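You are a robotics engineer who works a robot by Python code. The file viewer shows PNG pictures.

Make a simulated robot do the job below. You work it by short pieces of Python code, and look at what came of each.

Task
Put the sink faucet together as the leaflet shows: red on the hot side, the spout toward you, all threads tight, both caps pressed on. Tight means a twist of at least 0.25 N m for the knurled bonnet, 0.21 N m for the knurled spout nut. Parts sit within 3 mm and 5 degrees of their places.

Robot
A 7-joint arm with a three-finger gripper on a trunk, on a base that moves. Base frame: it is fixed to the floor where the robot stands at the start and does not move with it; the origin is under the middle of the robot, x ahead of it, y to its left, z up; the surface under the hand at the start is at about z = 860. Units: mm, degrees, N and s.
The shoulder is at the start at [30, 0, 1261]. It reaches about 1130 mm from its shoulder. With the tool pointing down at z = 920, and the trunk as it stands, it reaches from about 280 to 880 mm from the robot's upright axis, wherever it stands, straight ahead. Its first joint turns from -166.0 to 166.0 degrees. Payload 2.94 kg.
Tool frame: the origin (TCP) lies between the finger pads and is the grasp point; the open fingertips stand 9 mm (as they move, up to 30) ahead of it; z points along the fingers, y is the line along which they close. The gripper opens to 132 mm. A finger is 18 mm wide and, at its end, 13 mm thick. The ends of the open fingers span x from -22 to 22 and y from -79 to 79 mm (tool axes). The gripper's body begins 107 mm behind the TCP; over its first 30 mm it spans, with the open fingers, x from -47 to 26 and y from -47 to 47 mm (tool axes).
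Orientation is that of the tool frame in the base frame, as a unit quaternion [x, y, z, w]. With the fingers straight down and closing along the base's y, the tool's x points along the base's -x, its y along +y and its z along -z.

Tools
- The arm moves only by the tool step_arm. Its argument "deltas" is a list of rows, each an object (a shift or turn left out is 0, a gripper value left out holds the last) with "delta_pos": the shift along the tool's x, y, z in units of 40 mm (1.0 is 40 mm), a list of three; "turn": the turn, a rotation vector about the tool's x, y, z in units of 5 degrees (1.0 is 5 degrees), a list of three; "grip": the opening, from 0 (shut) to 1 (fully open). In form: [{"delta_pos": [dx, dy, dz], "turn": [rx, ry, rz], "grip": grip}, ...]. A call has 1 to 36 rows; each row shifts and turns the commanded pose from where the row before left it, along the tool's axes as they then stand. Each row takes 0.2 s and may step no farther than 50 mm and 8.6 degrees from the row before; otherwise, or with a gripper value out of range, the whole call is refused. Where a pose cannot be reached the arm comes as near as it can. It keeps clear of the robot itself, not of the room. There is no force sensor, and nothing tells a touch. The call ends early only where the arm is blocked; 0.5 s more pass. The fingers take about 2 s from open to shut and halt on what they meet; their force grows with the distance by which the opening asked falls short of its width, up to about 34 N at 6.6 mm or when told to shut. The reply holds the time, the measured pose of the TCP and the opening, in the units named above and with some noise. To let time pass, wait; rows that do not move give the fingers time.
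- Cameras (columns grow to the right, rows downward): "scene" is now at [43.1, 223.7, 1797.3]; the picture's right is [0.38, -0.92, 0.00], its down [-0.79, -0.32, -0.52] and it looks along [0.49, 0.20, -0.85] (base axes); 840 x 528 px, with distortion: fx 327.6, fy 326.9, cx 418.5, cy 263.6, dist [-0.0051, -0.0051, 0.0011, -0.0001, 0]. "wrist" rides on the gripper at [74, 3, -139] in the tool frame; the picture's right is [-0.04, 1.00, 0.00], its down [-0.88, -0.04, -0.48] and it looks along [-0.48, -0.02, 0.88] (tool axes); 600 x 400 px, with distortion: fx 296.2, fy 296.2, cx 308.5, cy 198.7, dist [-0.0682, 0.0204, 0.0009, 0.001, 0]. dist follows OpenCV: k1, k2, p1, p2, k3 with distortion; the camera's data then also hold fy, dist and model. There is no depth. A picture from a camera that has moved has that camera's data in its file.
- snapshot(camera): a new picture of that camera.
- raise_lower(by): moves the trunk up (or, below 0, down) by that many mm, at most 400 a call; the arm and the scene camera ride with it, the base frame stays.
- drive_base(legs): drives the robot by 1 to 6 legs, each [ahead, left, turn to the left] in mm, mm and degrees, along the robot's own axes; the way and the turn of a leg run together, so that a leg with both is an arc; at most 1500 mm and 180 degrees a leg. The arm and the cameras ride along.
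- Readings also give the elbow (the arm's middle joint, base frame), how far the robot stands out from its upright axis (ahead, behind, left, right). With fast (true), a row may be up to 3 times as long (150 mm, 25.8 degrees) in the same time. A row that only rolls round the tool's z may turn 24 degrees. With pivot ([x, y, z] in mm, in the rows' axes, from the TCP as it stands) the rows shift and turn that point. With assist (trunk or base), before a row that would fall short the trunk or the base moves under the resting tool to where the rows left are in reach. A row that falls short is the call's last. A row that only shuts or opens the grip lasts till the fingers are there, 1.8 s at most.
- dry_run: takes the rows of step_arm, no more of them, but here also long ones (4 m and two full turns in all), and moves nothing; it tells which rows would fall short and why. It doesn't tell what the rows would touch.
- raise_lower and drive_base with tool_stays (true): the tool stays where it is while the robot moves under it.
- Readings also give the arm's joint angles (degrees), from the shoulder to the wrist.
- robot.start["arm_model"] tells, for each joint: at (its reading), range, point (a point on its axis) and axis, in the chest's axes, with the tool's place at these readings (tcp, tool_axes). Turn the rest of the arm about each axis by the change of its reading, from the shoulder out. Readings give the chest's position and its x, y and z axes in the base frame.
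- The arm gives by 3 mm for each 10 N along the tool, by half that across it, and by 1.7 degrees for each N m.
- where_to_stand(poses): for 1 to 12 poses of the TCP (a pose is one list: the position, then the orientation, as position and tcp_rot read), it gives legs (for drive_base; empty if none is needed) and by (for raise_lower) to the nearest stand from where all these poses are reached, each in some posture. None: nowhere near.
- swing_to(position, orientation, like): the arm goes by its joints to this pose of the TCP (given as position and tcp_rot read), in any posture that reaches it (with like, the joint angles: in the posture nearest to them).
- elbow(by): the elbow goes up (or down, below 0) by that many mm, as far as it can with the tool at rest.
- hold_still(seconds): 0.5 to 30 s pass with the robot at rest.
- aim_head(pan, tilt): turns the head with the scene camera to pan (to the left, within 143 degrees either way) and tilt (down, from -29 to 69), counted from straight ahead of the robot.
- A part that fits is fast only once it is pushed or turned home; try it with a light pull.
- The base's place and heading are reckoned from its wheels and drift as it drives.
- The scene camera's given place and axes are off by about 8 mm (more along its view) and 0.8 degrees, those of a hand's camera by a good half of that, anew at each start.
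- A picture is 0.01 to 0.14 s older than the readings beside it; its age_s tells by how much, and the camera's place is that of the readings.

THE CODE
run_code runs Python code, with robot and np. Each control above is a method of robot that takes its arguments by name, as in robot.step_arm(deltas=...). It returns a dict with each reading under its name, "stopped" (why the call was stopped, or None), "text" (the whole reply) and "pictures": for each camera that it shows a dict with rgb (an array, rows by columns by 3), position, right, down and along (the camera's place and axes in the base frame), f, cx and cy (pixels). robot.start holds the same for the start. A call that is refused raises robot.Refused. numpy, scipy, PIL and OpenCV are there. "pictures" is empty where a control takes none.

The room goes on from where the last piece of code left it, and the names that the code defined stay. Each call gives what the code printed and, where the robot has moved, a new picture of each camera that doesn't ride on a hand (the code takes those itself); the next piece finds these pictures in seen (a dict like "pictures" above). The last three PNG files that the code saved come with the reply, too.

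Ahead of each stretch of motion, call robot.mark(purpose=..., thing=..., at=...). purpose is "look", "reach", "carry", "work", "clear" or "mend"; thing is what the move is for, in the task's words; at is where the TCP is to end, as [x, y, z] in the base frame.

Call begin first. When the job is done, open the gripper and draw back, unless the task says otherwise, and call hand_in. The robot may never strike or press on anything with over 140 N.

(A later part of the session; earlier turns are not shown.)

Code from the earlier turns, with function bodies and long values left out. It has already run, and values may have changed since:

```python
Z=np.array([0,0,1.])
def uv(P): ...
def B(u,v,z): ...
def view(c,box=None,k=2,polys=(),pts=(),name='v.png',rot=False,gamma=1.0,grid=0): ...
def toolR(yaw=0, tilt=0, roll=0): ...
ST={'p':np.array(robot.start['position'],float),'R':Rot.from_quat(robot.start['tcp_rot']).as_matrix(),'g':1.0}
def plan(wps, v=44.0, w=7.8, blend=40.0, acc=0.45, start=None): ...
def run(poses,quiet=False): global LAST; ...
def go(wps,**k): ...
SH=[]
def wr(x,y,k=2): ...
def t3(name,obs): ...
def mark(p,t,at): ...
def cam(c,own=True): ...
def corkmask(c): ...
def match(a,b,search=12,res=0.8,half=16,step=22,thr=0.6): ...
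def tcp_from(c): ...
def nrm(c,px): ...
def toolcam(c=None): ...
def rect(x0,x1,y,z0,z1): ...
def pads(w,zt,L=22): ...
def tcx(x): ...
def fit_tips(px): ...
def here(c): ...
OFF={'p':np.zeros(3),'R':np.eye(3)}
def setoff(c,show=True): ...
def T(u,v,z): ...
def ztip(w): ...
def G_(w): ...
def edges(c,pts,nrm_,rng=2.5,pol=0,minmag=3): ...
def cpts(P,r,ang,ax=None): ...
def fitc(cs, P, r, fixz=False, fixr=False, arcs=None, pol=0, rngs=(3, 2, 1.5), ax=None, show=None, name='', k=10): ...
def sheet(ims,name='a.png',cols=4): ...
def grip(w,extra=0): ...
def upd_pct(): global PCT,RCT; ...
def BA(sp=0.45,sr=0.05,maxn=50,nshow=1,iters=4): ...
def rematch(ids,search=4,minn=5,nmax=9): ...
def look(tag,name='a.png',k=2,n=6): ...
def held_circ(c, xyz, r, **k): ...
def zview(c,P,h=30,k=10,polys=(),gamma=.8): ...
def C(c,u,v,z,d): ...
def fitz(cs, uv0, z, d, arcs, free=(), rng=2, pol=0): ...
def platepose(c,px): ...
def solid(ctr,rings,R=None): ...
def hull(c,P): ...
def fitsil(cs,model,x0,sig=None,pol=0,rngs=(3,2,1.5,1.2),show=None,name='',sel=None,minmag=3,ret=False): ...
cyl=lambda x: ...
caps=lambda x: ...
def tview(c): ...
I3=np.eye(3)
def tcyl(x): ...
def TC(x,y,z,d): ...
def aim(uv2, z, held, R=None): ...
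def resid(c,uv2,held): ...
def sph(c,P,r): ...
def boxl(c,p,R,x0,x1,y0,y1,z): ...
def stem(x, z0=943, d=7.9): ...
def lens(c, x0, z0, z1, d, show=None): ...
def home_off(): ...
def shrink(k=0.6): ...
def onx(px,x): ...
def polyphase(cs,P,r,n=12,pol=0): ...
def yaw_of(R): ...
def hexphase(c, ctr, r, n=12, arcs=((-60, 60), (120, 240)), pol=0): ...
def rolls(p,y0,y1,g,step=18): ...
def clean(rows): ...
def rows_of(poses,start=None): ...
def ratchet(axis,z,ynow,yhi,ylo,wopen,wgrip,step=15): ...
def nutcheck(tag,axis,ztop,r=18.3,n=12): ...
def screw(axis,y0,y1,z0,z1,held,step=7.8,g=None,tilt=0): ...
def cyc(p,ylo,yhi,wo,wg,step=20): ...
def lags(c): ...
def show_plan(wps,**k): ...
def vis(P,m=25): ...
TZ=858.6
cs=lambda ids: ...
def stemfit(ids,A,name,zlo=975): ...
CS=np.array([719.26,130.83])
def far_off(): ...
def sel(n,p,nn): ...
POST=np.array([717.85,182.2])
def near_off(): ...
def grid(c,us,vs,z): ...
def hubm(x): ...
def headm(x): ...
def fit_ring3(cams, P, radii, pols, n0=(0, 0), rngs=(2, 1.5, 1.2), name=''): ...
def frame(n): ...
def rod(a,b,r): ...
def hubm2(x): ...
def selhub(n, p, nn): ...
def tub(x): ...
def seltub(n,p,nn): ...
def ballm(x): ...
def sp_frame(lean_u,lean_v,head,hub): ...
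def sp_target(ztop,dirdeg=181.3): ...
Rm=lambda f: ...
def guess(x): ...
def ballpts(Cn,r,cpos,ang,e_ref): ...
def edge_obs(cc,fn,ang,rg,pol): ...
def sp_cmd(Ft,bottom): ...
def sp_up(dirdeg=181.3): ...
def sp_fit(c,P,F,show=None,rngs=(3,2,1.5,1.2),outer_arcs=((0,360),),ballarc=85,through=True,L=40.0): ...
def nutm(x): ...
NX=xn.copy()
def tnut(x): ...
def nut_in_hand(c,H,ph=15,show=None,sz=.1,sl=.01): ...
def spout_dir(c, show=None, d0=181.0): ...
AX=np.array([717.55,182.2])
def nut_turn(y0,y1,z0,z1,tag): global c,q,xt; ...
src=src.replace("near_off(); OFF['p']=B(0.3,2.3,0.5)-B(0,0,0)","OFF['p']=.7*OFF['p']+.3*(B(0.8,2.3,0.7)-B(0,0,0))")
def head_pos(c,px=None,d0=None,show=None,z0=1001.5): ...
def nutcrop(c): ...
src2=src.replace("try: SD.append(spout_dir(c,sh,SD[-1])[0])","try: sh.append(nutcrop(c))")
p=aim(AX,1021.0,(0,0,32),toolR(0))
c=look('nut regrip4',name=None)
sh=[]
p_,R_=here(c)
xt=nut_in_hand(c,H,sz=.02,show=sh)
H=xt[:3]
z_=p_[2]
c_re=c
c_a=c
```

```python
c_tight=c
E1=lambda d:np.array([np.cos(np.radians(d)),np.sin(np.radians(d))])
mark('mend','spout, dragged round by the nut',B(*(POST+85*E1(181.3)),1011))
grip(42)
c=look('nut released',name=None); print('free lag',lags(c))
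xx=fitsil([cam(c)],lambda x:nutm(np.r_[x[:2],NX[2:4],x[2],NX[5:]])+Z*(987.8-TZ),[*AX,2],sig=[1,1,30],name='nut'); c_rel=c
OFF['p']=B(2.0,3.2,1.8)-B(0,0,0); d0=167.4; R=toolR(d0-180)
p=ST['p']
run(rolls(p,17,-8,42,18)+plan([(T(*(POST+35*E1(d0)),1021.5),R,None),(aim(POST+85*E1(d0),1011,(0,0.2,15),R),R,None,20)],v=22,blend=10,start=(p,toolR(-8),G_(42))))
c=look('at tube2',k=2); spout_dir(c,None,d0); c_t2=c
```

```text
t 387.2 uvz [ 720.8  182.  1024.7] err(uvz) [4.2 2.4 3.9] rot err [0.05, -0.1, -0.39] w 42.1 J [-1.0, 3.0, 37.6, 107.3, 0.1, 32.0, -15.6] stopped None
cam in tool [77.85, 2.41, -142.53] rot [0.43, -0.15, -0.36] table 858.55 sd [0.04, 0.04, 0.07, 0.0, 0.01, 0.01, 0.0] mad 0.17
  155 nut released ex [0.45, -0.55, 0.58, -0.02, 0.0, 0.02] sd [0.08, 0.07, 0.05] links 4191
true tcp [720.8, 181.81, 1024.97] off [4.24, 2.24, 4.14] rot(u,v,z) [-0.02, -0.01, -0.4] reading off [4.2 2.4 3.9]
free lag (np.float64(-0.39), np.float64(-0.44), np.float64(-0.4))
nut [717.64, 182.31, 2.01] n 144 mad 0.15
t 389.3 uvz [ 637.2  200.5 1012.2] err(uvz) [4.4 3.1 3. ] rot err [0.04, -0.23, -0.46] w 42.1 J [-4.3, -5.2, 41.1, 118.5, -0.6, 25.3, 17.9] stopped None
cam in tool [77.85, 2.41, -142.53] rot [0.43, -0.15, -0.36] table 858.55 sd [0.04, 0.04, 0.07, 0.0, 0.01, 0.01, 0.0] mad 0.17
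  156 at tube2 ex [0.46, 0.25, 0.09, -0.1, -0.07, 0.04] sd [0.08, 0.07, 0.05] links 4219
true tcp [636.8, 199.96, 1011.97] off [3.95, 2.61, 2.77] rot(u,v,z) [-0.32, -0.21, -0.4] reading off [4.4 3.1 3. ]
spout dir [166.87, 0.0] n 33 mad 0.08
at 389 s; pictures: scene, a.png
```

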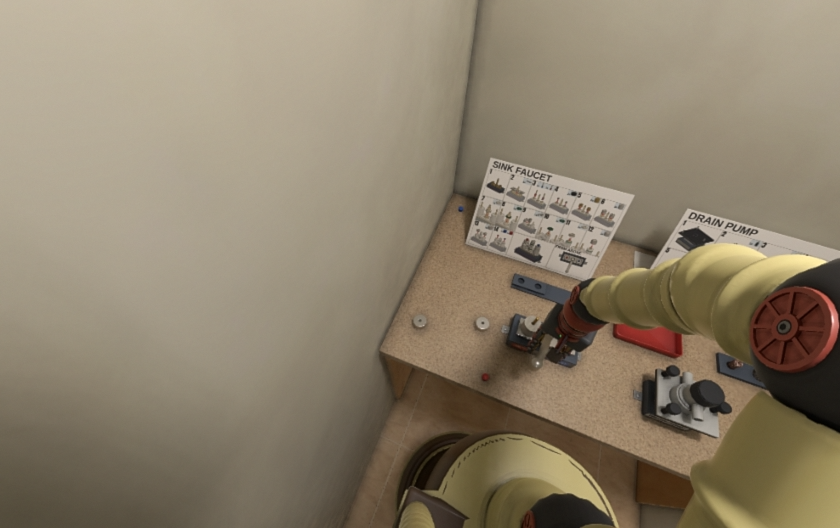

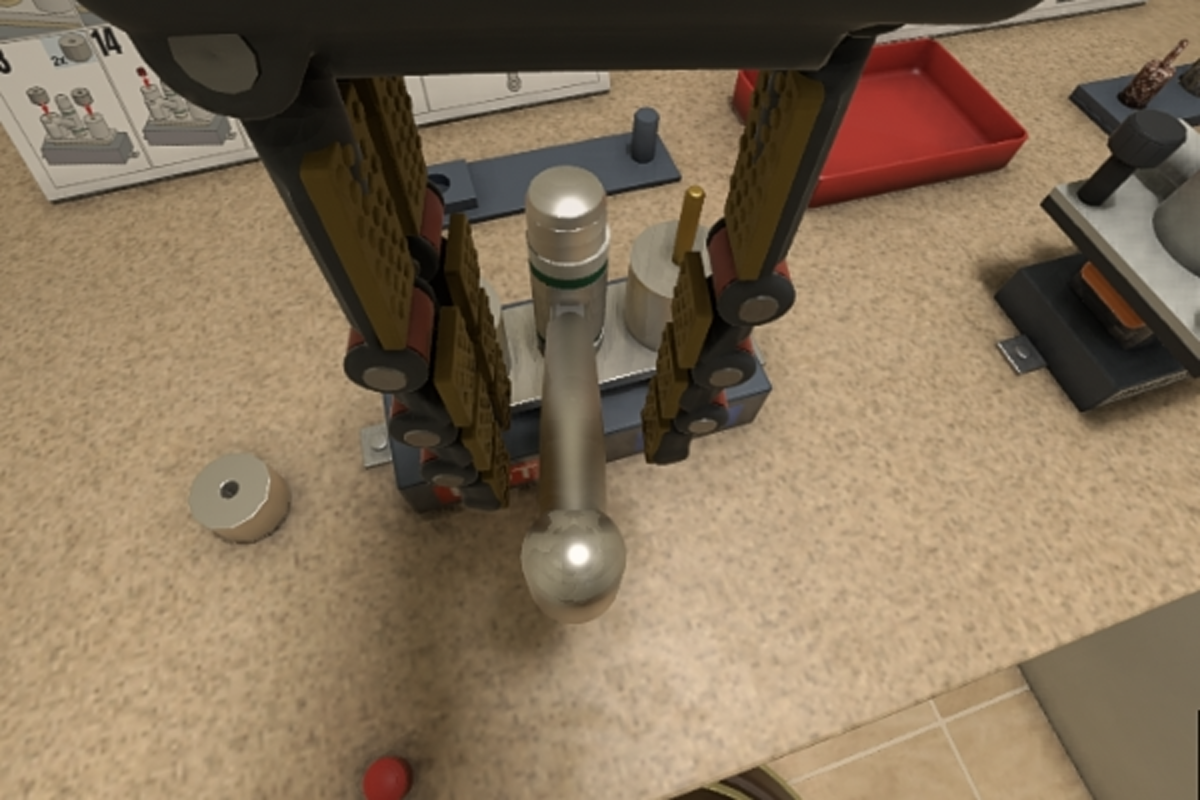

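```python
MEAN=B(3.8,2.6,3.0)-B(0,0,0); shrink(0.8)
def arc(d,g): R=toolR(d-180+.3); return (aim(POST+84*E1(d),1011.5,(0,0.2,15),R),R,G_(g))
run([arc(168.4,32),arc(170,24),arc(170,16.5)])
c=look('swivel test',name=None); spout_dir(c,None,169.5);
```

```text
t 390.7 uvz [ 635.5  197.8 1012.5] err(uvz) [4.4 3.7 3.8] rot err [-0.34, -0.07, -0.21] w 18.6 J [-4.0, -5.2, 41.1, 118.5, -0.8, 25.5, 14.7] stopped None
cam in tool [77.86, 2.41, -142.52] rot [0.43, -0.15, -0.36] table 858.55 sd [0.04, 0.04, 0.07, 0.0, 0.01, 0.01, 0.0] mad 0.17
  157 swivel test ex [0.4, -0.23, -0.52, -0.03, -0.06, -0.06] sd [0.07, 0.07, 0.05] links 4619
true tcp [635.49, 197.14, 1011.47] off [4.38, 3.07, 2.79] rot(u,v,z) [-0.44, 0.11, -0.28] reading off [4.4 3.7 3.8]
spout dir [170.04, 0.01] n 36 mad 0.16
at 391 s; pictures: scene
```

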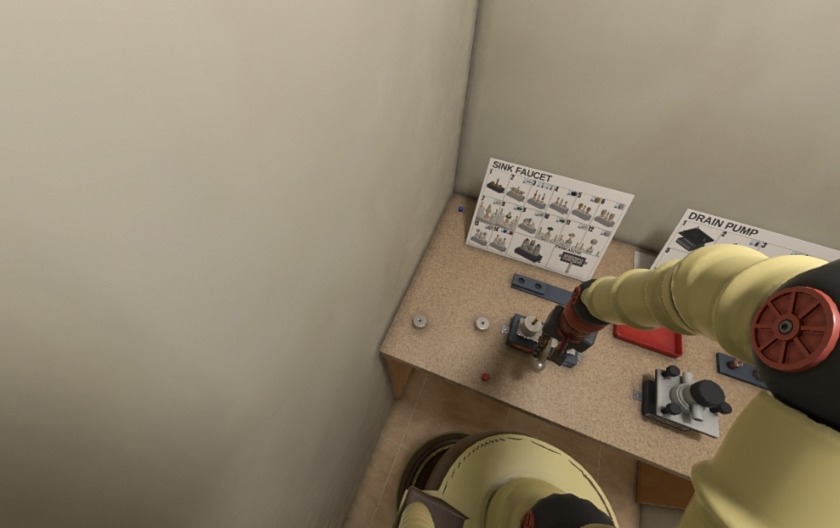

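```python
run([arc(d,16.5) for d in (171.5,174.3,177.2,180,181.4)])
c=look('spout squared',k=2); sh=[]; spout_dir(c,sh,181.3)
nutw=lambda x:nutm(np.r_[x[:2],NX[2:4],x[2],NX[5:]])+Z*(x[3]-TZ)
for cc_ in (c_t2,c): fitsil([cam(cc_)],nutw,[*AX,2,987.8],sig=[.1,.1,30,1],name='nut',show=sh)
for cc_ in (c_t2,c): sh.append(zview(cam(cc_),B(*AX,995),26,8,gamma=1.2))
sheet(sh,'b.png',3)
```

```text
t 392.1 uvz [ 633.8  180.  1011.2] err(uvz) [4.2 3.  2.5] rot err [0.25, -0.04, -0.41] w 18.6 J [-0.9, -5.7, 41.2, 119.2, 0.3, 24.9, -0.5] stopped None
cam in tool [77.85, 2.42, -142.53] rot [0.43, -0.15, -0.36] table 858.55 sd [0.04, 0.04, 0.07, 0.0, 0.01, 0.01, 0.0] mad 0.17
  158 spout squared ex [0.3, 0.53, 0.35, -0.05, -0.08, -0.09] sd [0.08, 0.07, 0.05] links 5211
true tcp [634.01, 180.51, 1011.68] off [4.48, 3.52, 2.97] rot(u,v,z) [0.04, -0.21, -0.5] reading off [4.2 3.  2.5]
spout dir [181.41, 0.0] n 31 mad 0.15
nut [718.24, 182.17, 2.01, 987.47] n 143 mad 0.12
nut [717.56, 182.22, 7.2, 988.09] n 145 mad 0.18
at 392 s; pictures: scene, a.png, b.png
```

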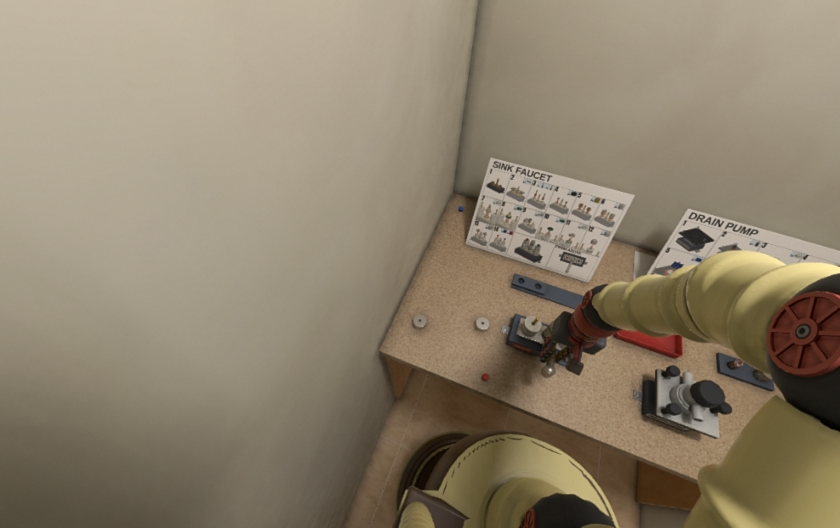

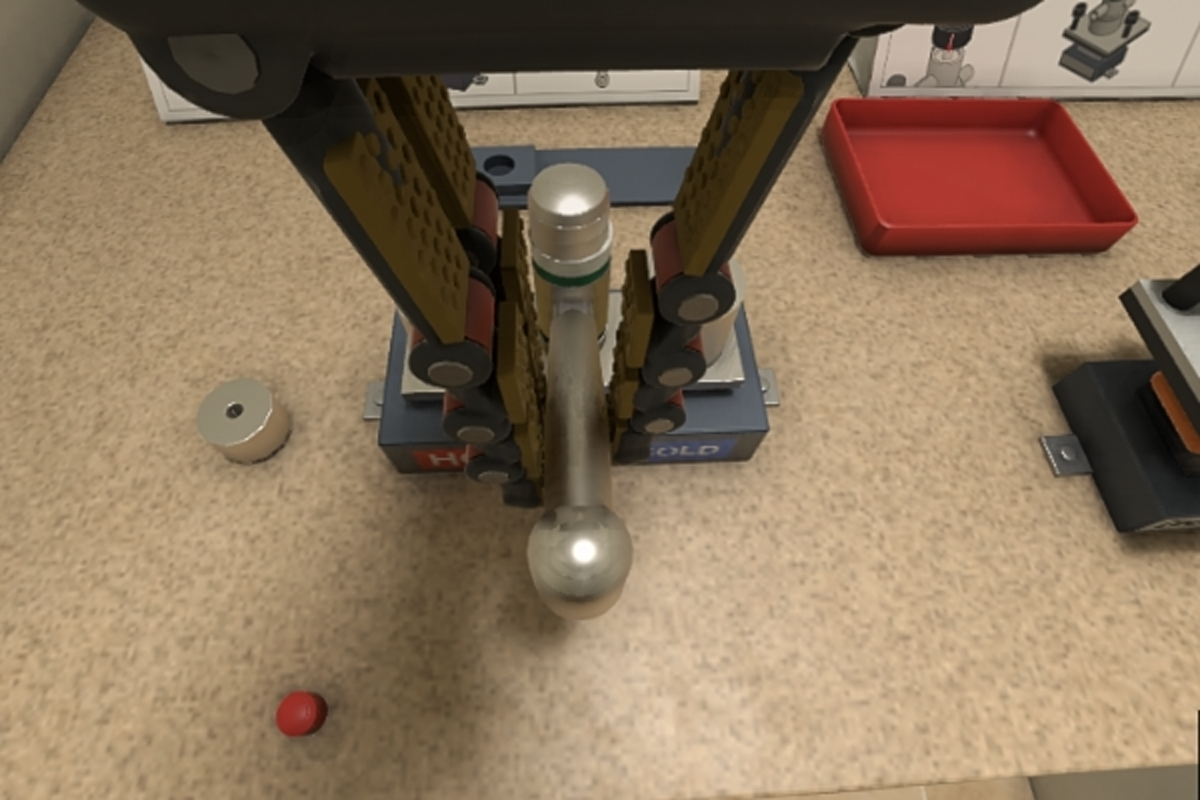

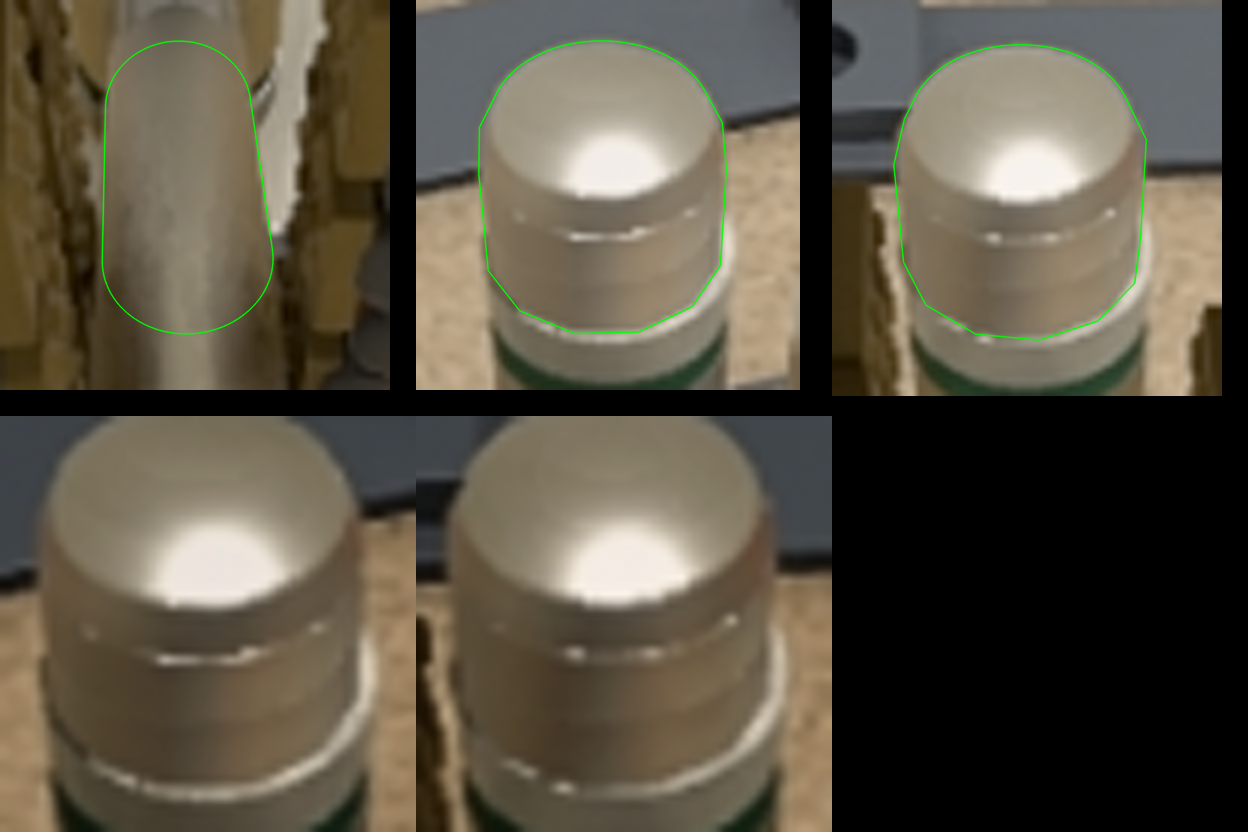

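```python
sh=[]
P,r=fitc(cs([82,88,93,99,114,151]),B(693,369,884),4.6,pol=1,rngs=(8,5,3,2,1.5),name='k1 hole',show=sh); K1=uv(P)
P2,r=fitc(cs([42,128,153]),B(630,533,884),4.6,pol=1,rngs=(4,3,2,1.5),name='k2 hole',show=sh); K2=uv(P2)
sheet(sh,'a.png',5); sh=[]
print(polyphase(cs([93,99,88,114]),P,19.5),polyphase(cs([82,83]),P2,19.5))
for i in (88,82,93,128): sh.append(zview(cam(SH[i]),P-Z*12,50,4))
for i in (42,153,82): sh.append(zview(cam(SH[i]),P2-Z*12,42,5))
sheet(sh,'b.png',4)
```

```text
k1 hole uvz [694.41, 369.41, 888.8] dia 18.16 n 124 mad 0.81
k2 hole uvz [630.0, 530.53, 885.78] dia 8.05 n 218 mad 0.11
  corner at 28.6 amp 0.65 r 19.49
  corner at 23.1 amp 0.86 r 19.62
  corner at 19.6 amp 0.16 r 20.95
  corner at 13.4 amp 0.13 r 19.24
  corner at 15.9 amp 0.24 r 18.97
  corner at 15.7 amp 0.24 r 18.96
24.5533960274963 15.81878135423319
at 392 s; pictures: a.png, b.png
```

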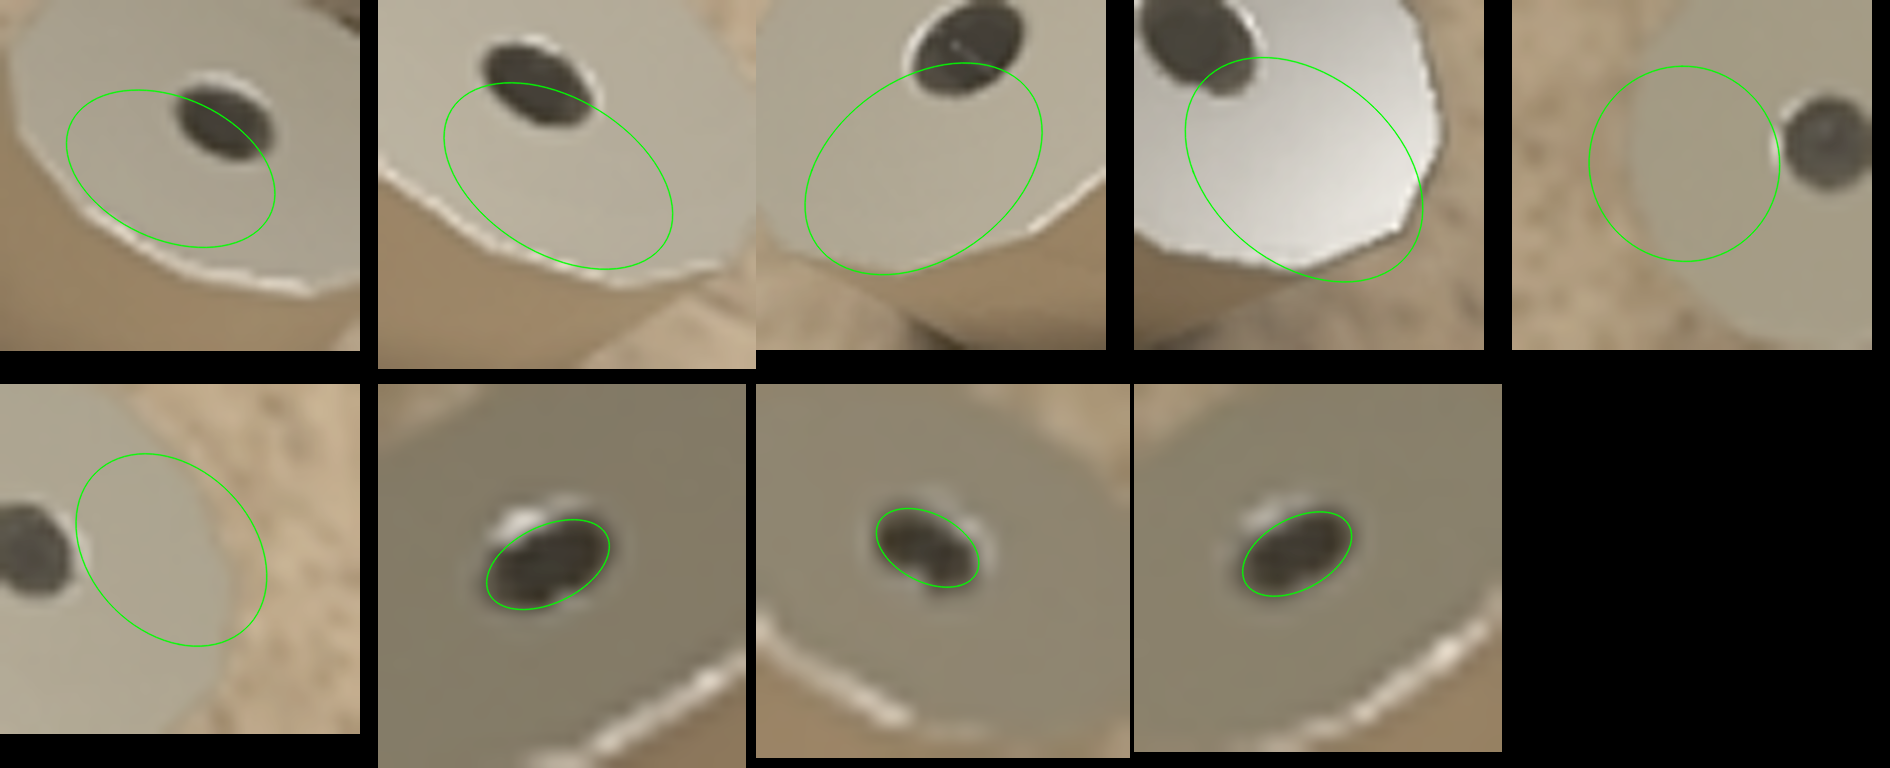

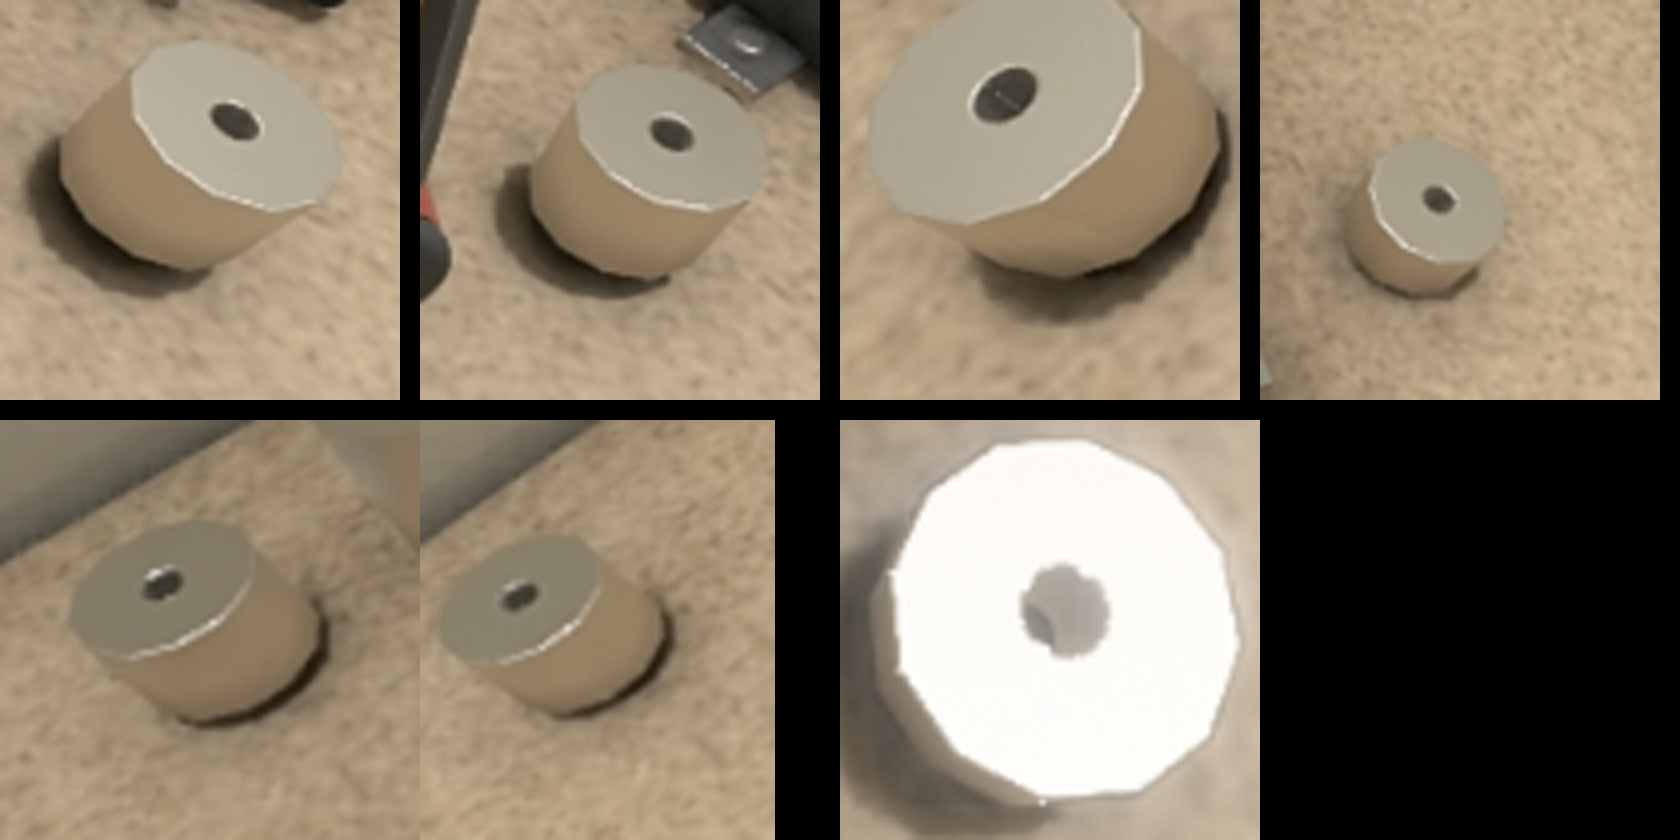

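```python
P=t3('k1',[(cam(SH[114]),wr(196,320)),(cam(SH[99]),wr(1018,449)),(cam(SH[93]),wr(124,405))])
sh=[]
P,r=fitc(cs([88,93,99,114,151]),P,4.4,pol=1,name='k1 hole',show=sh)
def knobm(x):
    # u,v, flats, z bottom, z top, phase
    a=np.radians(x[5]+30*np.arange(12)); R_=x[2]/2/np.cos(np.pi/12)
    return np.vstack([cpts(B(x[0],x[1],x[3]),R_,a),cpts(B(x[0],x[1],x[4]-.6),R_,a),cpts(B(x[0],x[1],x[4]),R_-.6,a)])
q=uv(P); res_=[]
for ph in (0,10,20): sh2=[]; res_.append(fitsil(cs([88,93,99,114,151,82]),knobm,[q[0],q[1],38.5,863,886.5,ph],sig=[2,2,2,3,2,30],name='k1',show=sh2))
KX1=res_[-1]; sh+=sh2
for ph in (5,15): sh2=[]; KX2=fitsil(cs([82,83,42,128,153]),knobm,[630,530.5,KX1[2],KX1[3],KX1[4],ph],sig=[2,2,.1,.3,.1,30],name='k2',show=sh2)
sheet(sh+sh2,'a.png',4)
```

```text
k1 [696.6 357.3 885.9] [array([ 0.4, -0. ]), array([0.5, 0.3]), array([-0.4, -0. ])]
k1 hole uvz [696.54, 357.36, 885.98] dia 8.95 n 362 mad 0.15
k1 [696.57, 357.35, 38.52, 864.38, 886.12, 2.82] n 1087 mad 0.19
k1 [696.57, 357.3, 38.34, 864.27, 886.23, 6.43] n 1076 mad 0.28
k1 [696.56, 357.34, 38.5, 864.4, 886.08, 32.43] n 1076 mad 0.2
k2 [629.98, 530.71, 37.78, 863.92, 886.44, 8.6] n 747 mad 0.29
k2 [630.15, 530.76, 37.89, 863.88, 886.48, 15.25] n 783 mad 0.14
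at 392 s; pictures: a.png
```

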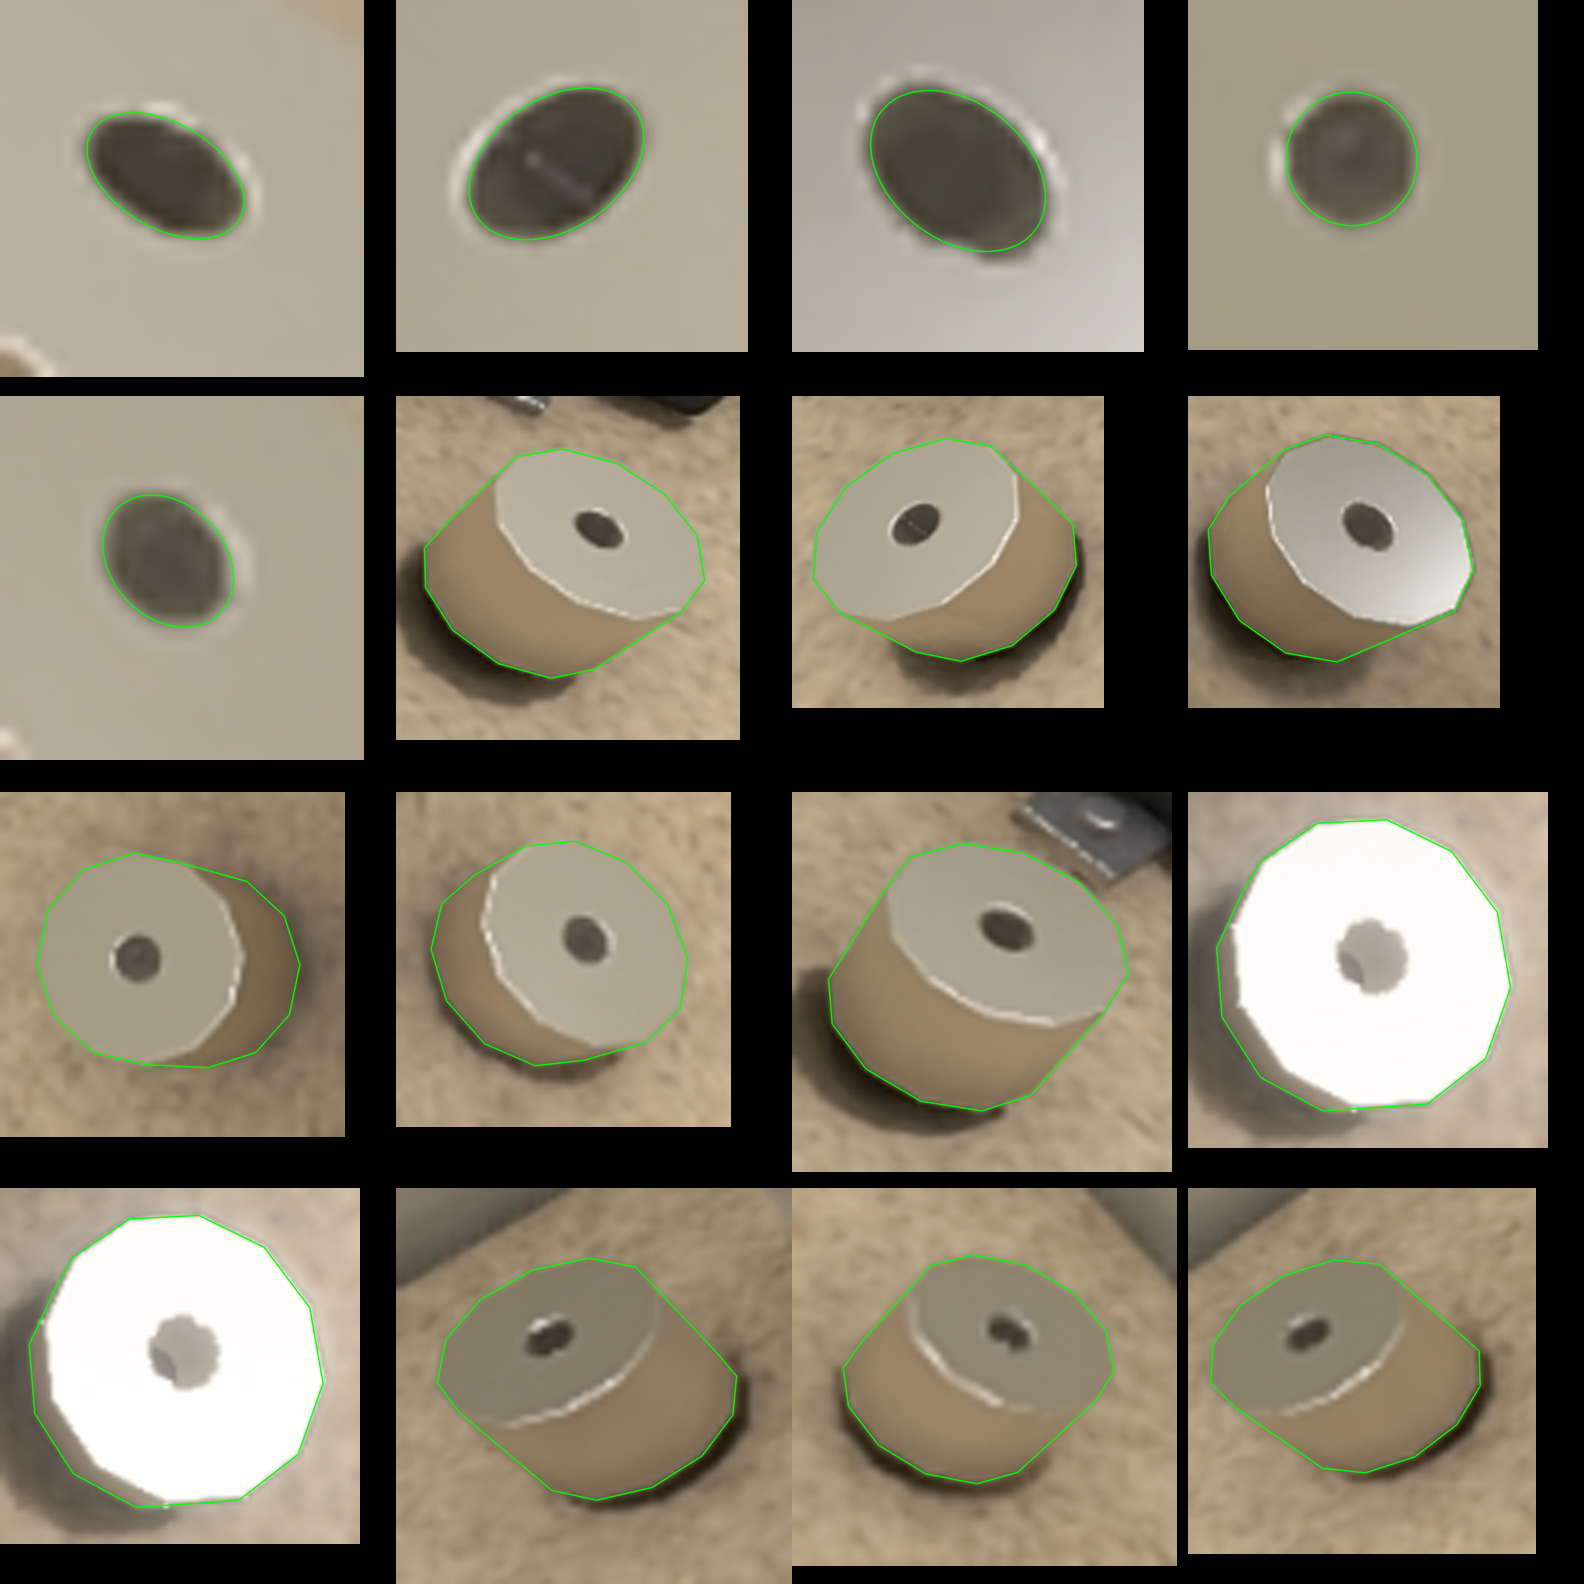

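```python
K1=np.array([696.56,357.35]); K2=np.array([630.15,530.75])
mark('clear','spout',B(634,180,1050))
grip(34)
c=look('spout let go',name=None); spout_dir(c,None,181.3)
home_off(); OFF['p']=B(4.2,2.7,2.6)-B(0,0,0)
mark('reach','knob',B(*K1,898))
R=toolR(-72.5)
wps=[(ST['p']+Z*42,toolR(-4),G_(40)),(T(660,262,1048),toolR(-35),G_(52)),(T(*K1,945),R,None),(aim(K1,899,(0,0.4,20),R),R,None,18)]
go(wps,blend=18)
c=look('at knob1',k=2); sh=[]
xx=fitsil([cam(c)],knobm,KX1,sig=[3,3,.01,.01,.01,30],name='k1',show=sh); sh.append(zview(cam(c),B(*K1,886),14,14)); sheet(sh,'b.png')
resid(c,xx[:2],(0,0.4,20));
```

```text
t 393.0 uvz [ 632.4  180.4 1011.8] err(uvz) [2.9 3.4 3.1] rot err [0.18, -0.19, -0.41] w 34.5 J [-1.1, -5.7, 41.1, 119.2, 0.1, 25.1, -0.2] stopped None
cam in tool [77.85, 2.42, -142.53] rot [0.43, -0.15, -0.36] table 858.55 sd [0.04, 0.04, 0.07, 0.0, 0.01, 0.01, 0.0] mad 0.17
  159 spout let go ex [0.45, 0.53, 0.4, -0.09, 0.01, -0.09] sd [0.08, 0.07, 0.05] links 5045
true tcp [633.18, 180.59, 1012.17] off [3.64, 3.6, 3.46] rot(u,v,z) [-0.04, -0.17, -0.45] reading off [2.9 3.4 3.1]
spout dir [181.64, 0.0] n 31 mad 0.16
t 396.4 uvz [696.9 355.8 900.4] err(uvz) [4.9 1.2 4. ] rot err [-0.11, 0.04, -0.53] w 51.5 J [-23.3, 16.4, 44.0, 99.7, -0.2, 19.7, 96.5] stopped None
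cam in tool [77.85, 2.42, -142.53] rot [0.43, -0.15, -0.36] table 858.55 sd [0.04, 0.04, 0.07, 0.0, 0.01, 0.01, 0.0] mad 0.17
  160 at knob1 ex [-0.16, -0.21, -0.4, -0.04, 0.01, 0.08] sd [0.07, 0.06, 0.05] links 928
true tcp [697.24, 355.64, 900.1] off [5.25, 1.05, 3.7] rot(u,v,z) [-0.12, 0.1, -0.47] reading off [4.9 1.2 4. ]
k1 [696.76, 357.55, 38.5, 864.4, 886.08, 32.46] n 214 mad 0.27
held point at [697.58, 355.72, 880.1] miss [0.82, -1.83]
at 396 s; pictures: scene, a.png, b.png
```

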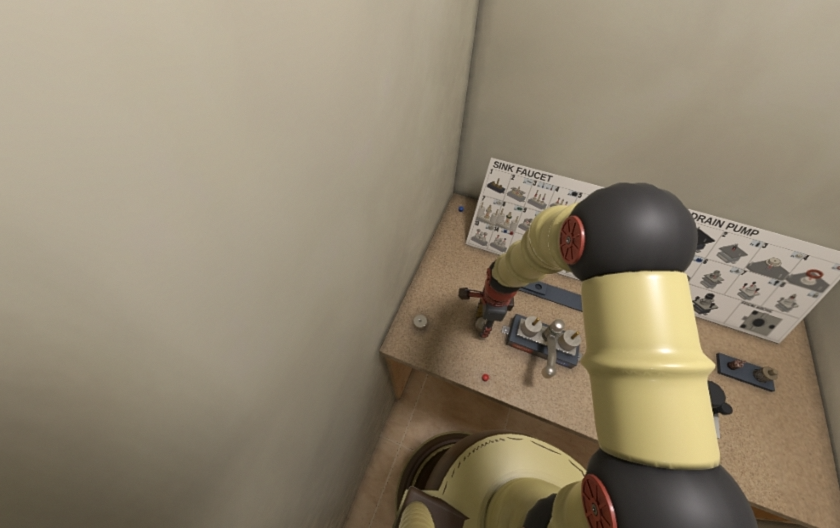

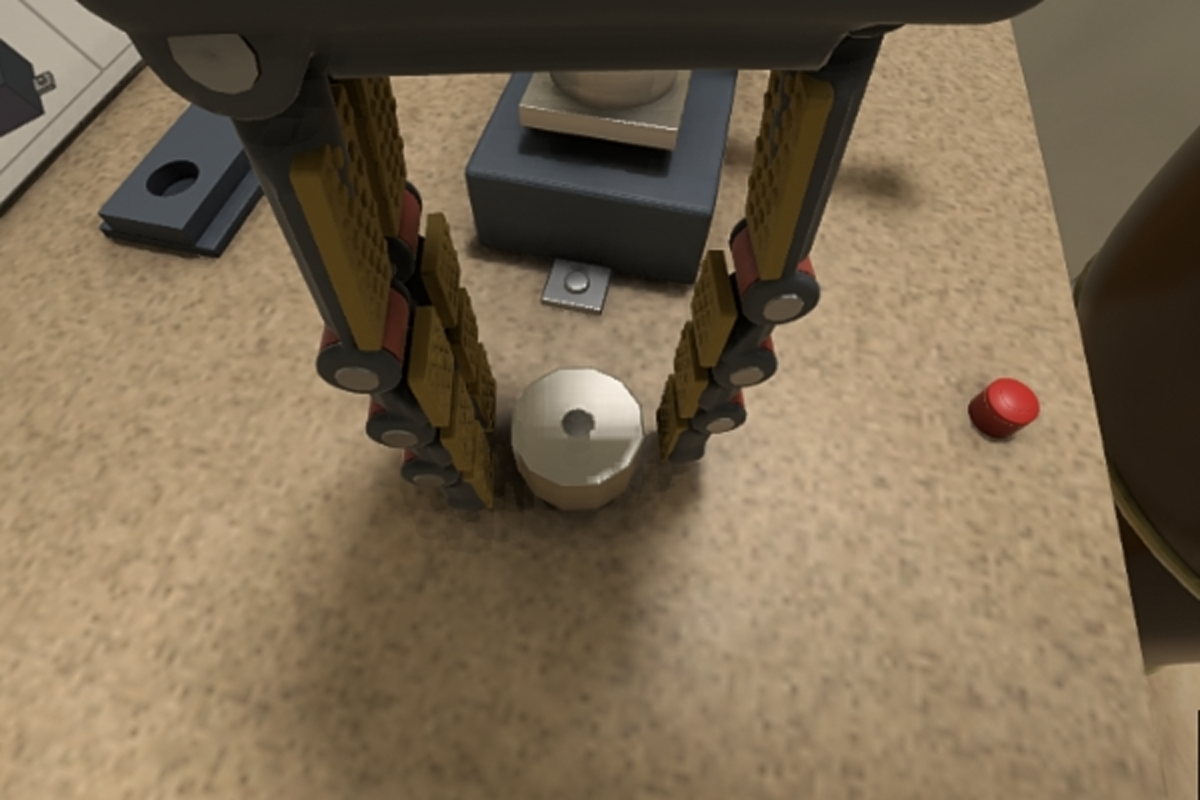

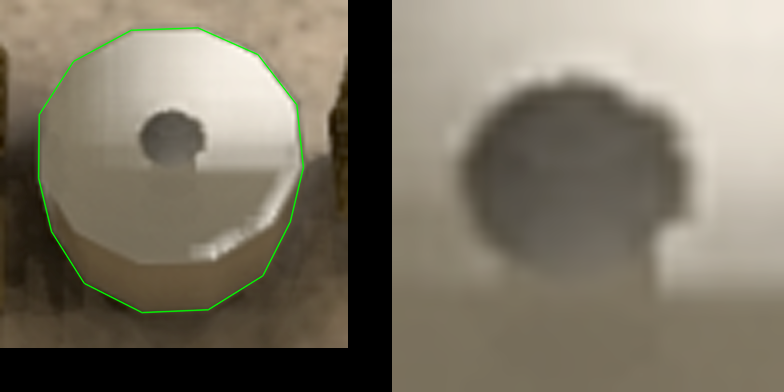

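```python
MEAN=B(4.4,2.2,3.3)-B(0,0,0)
pp=aim(K1,898.3,(0,0.4,20))
run([(pp,ST['R'],G_(45)),(pp,ST['R'],G_(30.5))])
c=look('knob1 held',name=None); sh=[]
def tknob(x):
    # tool frame: x,y,z of the top centre, phase, flats
    a=np.radians(x[3]+30*np.arange(12)); R_=x[4]/2/np.cos(np.pi/12); ax=(I3[0],I3[1]); o=lambda h:np.array([x[0],x[1],x[2]+h])
    return np.vstack([cpts(o(21.9),R_,a,ax),cpts(o(.6),R_,a,ax),cpts(o(0),R_-.6,a,ax)])
def knob_in_hand(c,H,show=None,sz=.05):
    return fitsil([tview(c)],tknob,[*H,15,38.4],sig=[5,5,sz,10,.5],show=show,name='knob in tool',rngs=(2.5,2,1.5,1.2))
zt=here(c)[0][2]-886.15
xk=knob_in_hand(c,(0,0.4,zt),sh); H=xk[:3]
t2,r2=held_circ(c,H,4.6,fixz=True,show=sh,name='hole',pol=1,rngs=(2,1.5))
home_off(); OFF['p']=B(4.2,2.0,3.4)-B(0,0,0)
mark('carry','knob onto the cold stem',B(*CS,998))
R=toolR(-86); p0=ST['p'].copy(); HB=H+[0,0,27.6]
wps=[(p0+Z*50,toolR(-74),None),(T(708,275,1066),toolR(-80),None),(aim(CS,1066,HB,R),R,None),(aim(CS,996+4+HB[2],HB,R),R,None,14)]
ps=plan(wps,blend=16); print([np.round(uv(q[0]+OFF['p'])-[0,0,HB[2]]).tolist() for q in ps]); sheet(sh,'b.png')
```

```text
t 397.9 uvz [696.2 356.1 898.7] err(uvz) [ 5.2 -0.1  4.1] rot err [-0.25, -0.03, -0.53] w 38.4 J [-23.5, 16.7, 44.0, 99.6, -0.3, 19.7, 96.8] stopped None
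cam in tool [77.85, 2.43, -142.52] rot [0.43, -0.15, -0.36] table 858.55 sd [0.04, 0.04, 0.07, 0.0, 0.01, 0.01, 0.0] mad 0.17
  161 knob1 held ex [-0.42, 0.61, -0.17, -0.0, 0.04, 0.02] sd [0.07, 0.06, 0.05] links 1106
true tcp [696.37, 357.29, 898.45] off [5.41, 1.07, 3.85] rot(u,v,z) [-0.19, 0.17, -0.47] reading off [ 5.2 -0.1  4.1]
knob in tool [-0.54, 0.35, 12.3, 15.11, 38.32] n 219 mad 0.16
hole uvz [696.42, 356.65, 886.15] dia 9.6 n 74 mad 0.14
   tool [-0.59, -0.09, 12.3]
[[695.0, 358.0, 877.0], [696.0, 353.0, 914.0], [700.0, 330.0, 949.0], [703.0, 305.0, 983.0], [707.0, 281.0, 1017.0], [711.0, 241.0, 1026.0], [714.0, 199.0, 1026.0], [717.0, 157.0, 1026.0], [719.0, 132.0, 1018.0], [719.0, 131.0, 1006.0], [719.0, 131.0, 1000.0]]
at 398 s; pictures: scene, b.png
```

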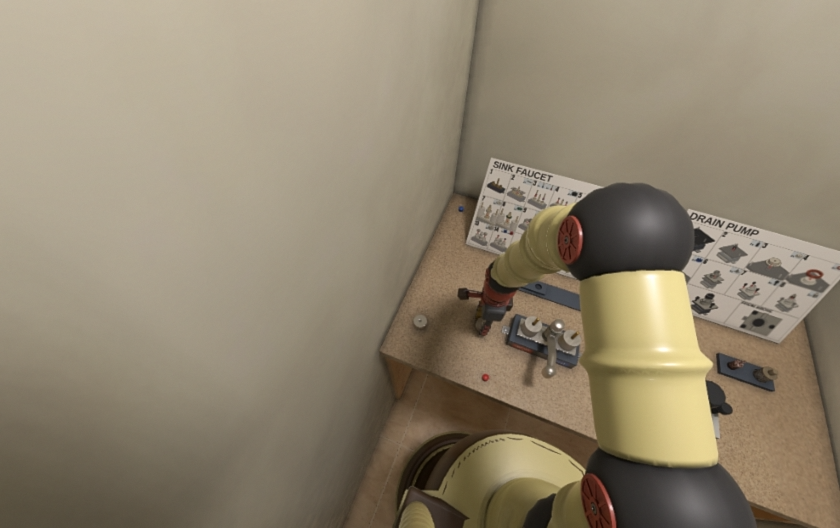

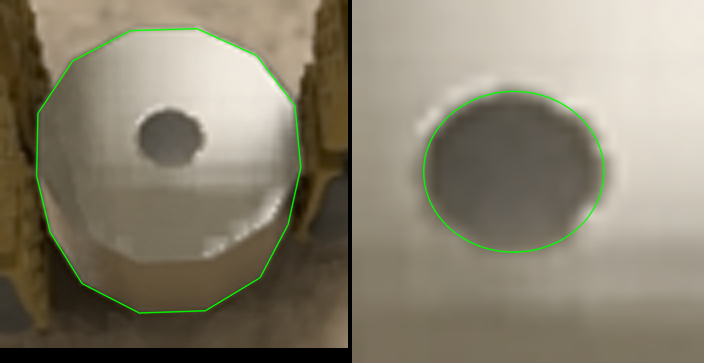

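```python
wps=[(p0+Z*55,toolR(-74),None),(T(708,280,1078),toolR(-80),None),(aim(CS,1078,HB,R),R,None),(aim(CS,996+4+HB[2],HB,R),R,None,16)]
go(wps,blend=16)
c=look('knob1 over cold',k=2); sh=[]
xk=knob_in_hand(c,H,sh); t2,r2=held_circ(c,xk[:3],4.6,fixz=True,show=sh,name='hole',pol=1,rngs=(2,1.5)); sheet(sh,'b.png')
resid(c,CS,xk[:3]+[0,0,27.6]);
```

```text
t 400.6 uvz [ 716.9  131.  1041.3] err(uvz) [2.2 1.6 4.8] rot err [0.0, 0.0, -0.11] w 38.4 J [5.5, 1.3, 36.8, 107.9, 0.1, 33.6, 80.6] stopped None
cam in tool [77.85, 2.43, -142.51] rot [0.43, -0.15, -0.36] table 858.55 sd [0.04, 0.04, 0.07, 0.0, 0.01, 0.01, 0.0] mad 0.17
  162 knob1 over cold ex [-0.29, 0.21, -0.6, 0.02, -0.07, 0.03] sd [0.07, 0.08, 0.06] links 1488
true tcp [717.16, 131.2, 1040.3] off [2.46, 1.73, 3.8] rot(u,v,z) [-0.02, -0.13, -0.1] reading off [2.2 1.6 4.8]
knob in tool [-1.0, 0.14, 12.3, 16.48, 38.75] n 197 mad 0.16
hole uvz [717.3, 130.45, 1028.0] dia 8.99 n 74 mad 0.05
   tool [-0.76, 0.07, 12.3]
held point at [717.45, 130.2, 1000.4] miss [-1.81, -0.63]
at 401 s; pictures: scene, a.png, b.png
```

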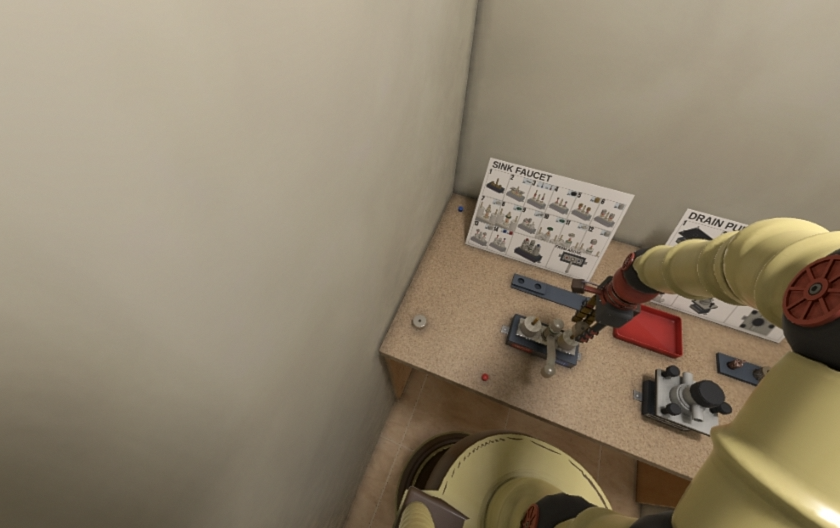

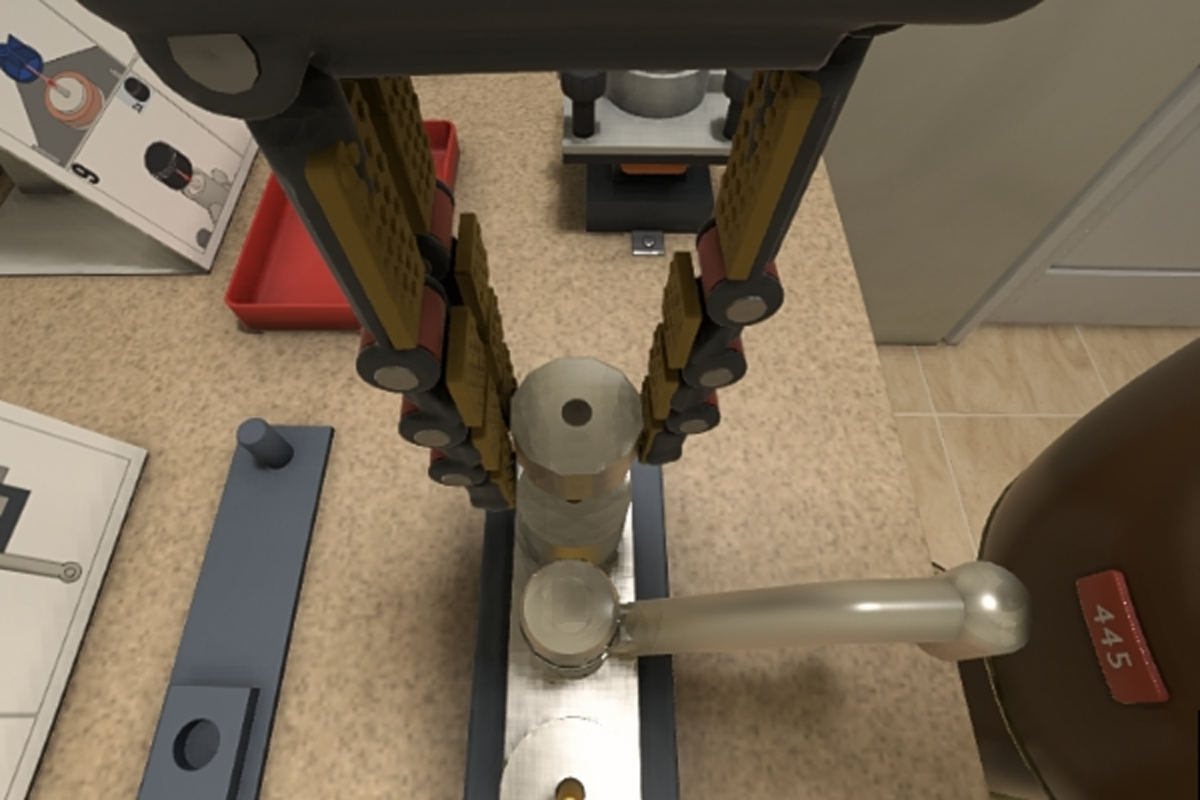

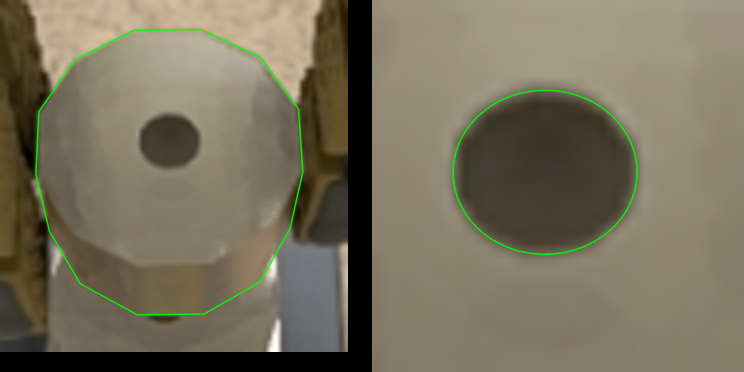

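```python
H=np.array([-0.8,0.12,12.3]); HB=H+[0,0,27.6]; MEAN=B(3.4,2.0,3.6)-B(0,0,0); shrink(0.85)
go([(aim(CS,998+HB[2],HB),None,None,2),(aim(CS,986+HB[2],HB),None,None,4)],blend=.5)
c=look('knob1 entering',name=None); sh=[]
t2,r2=held_circ(c,H,4.5,fixz=True,show=sh,name='hole',pol=1,rngs=(2,1.5)); resid(c,CS,HB); view(c,(220,90,410,260),4,name='a.png',rot=True,gamma=.7);
```

```text
t 402.2 uvz [ 719.9  131.4 1026. ] err(uvz) [3.5 1.6 3.9] rot err [0.0, 0.0, -0.11] w 38.4 J [5.4, 2.8, 37.7, 107.2, 0.1, 32.0, 80.6] stopped None
cam in tool [77.85, 2.42, -142.51] rot [0.43, -0.15, -0.36] table 858.55 sd [0.04, 0.04, 0.07, 0.0, 0.01, 0.01, 0.0] mad 0.17
  163 knob1 entering ex [-0.33, -0.42, -0.43, 0.04, -0.05, -0.04] sd [0.07, 0.07, 0.06] links 1733
true tcp [719.47, 131.58, 1025.83] off [3.08, 1.72, 3.69] rot(u,v,z) [0.01, -0.12, -0.12] reading off [3.5 1.6 3.9]
hole uvz [719.61, 130.84, 1013.53] dia 8.97 n 74 mad 0.05
   tool [-0.75, 0.06, 12.3]
held point at [719.73, 130.79, 985.93] miss [0.47, -0.04]
at 402 s; pictures: scene, a.png
```

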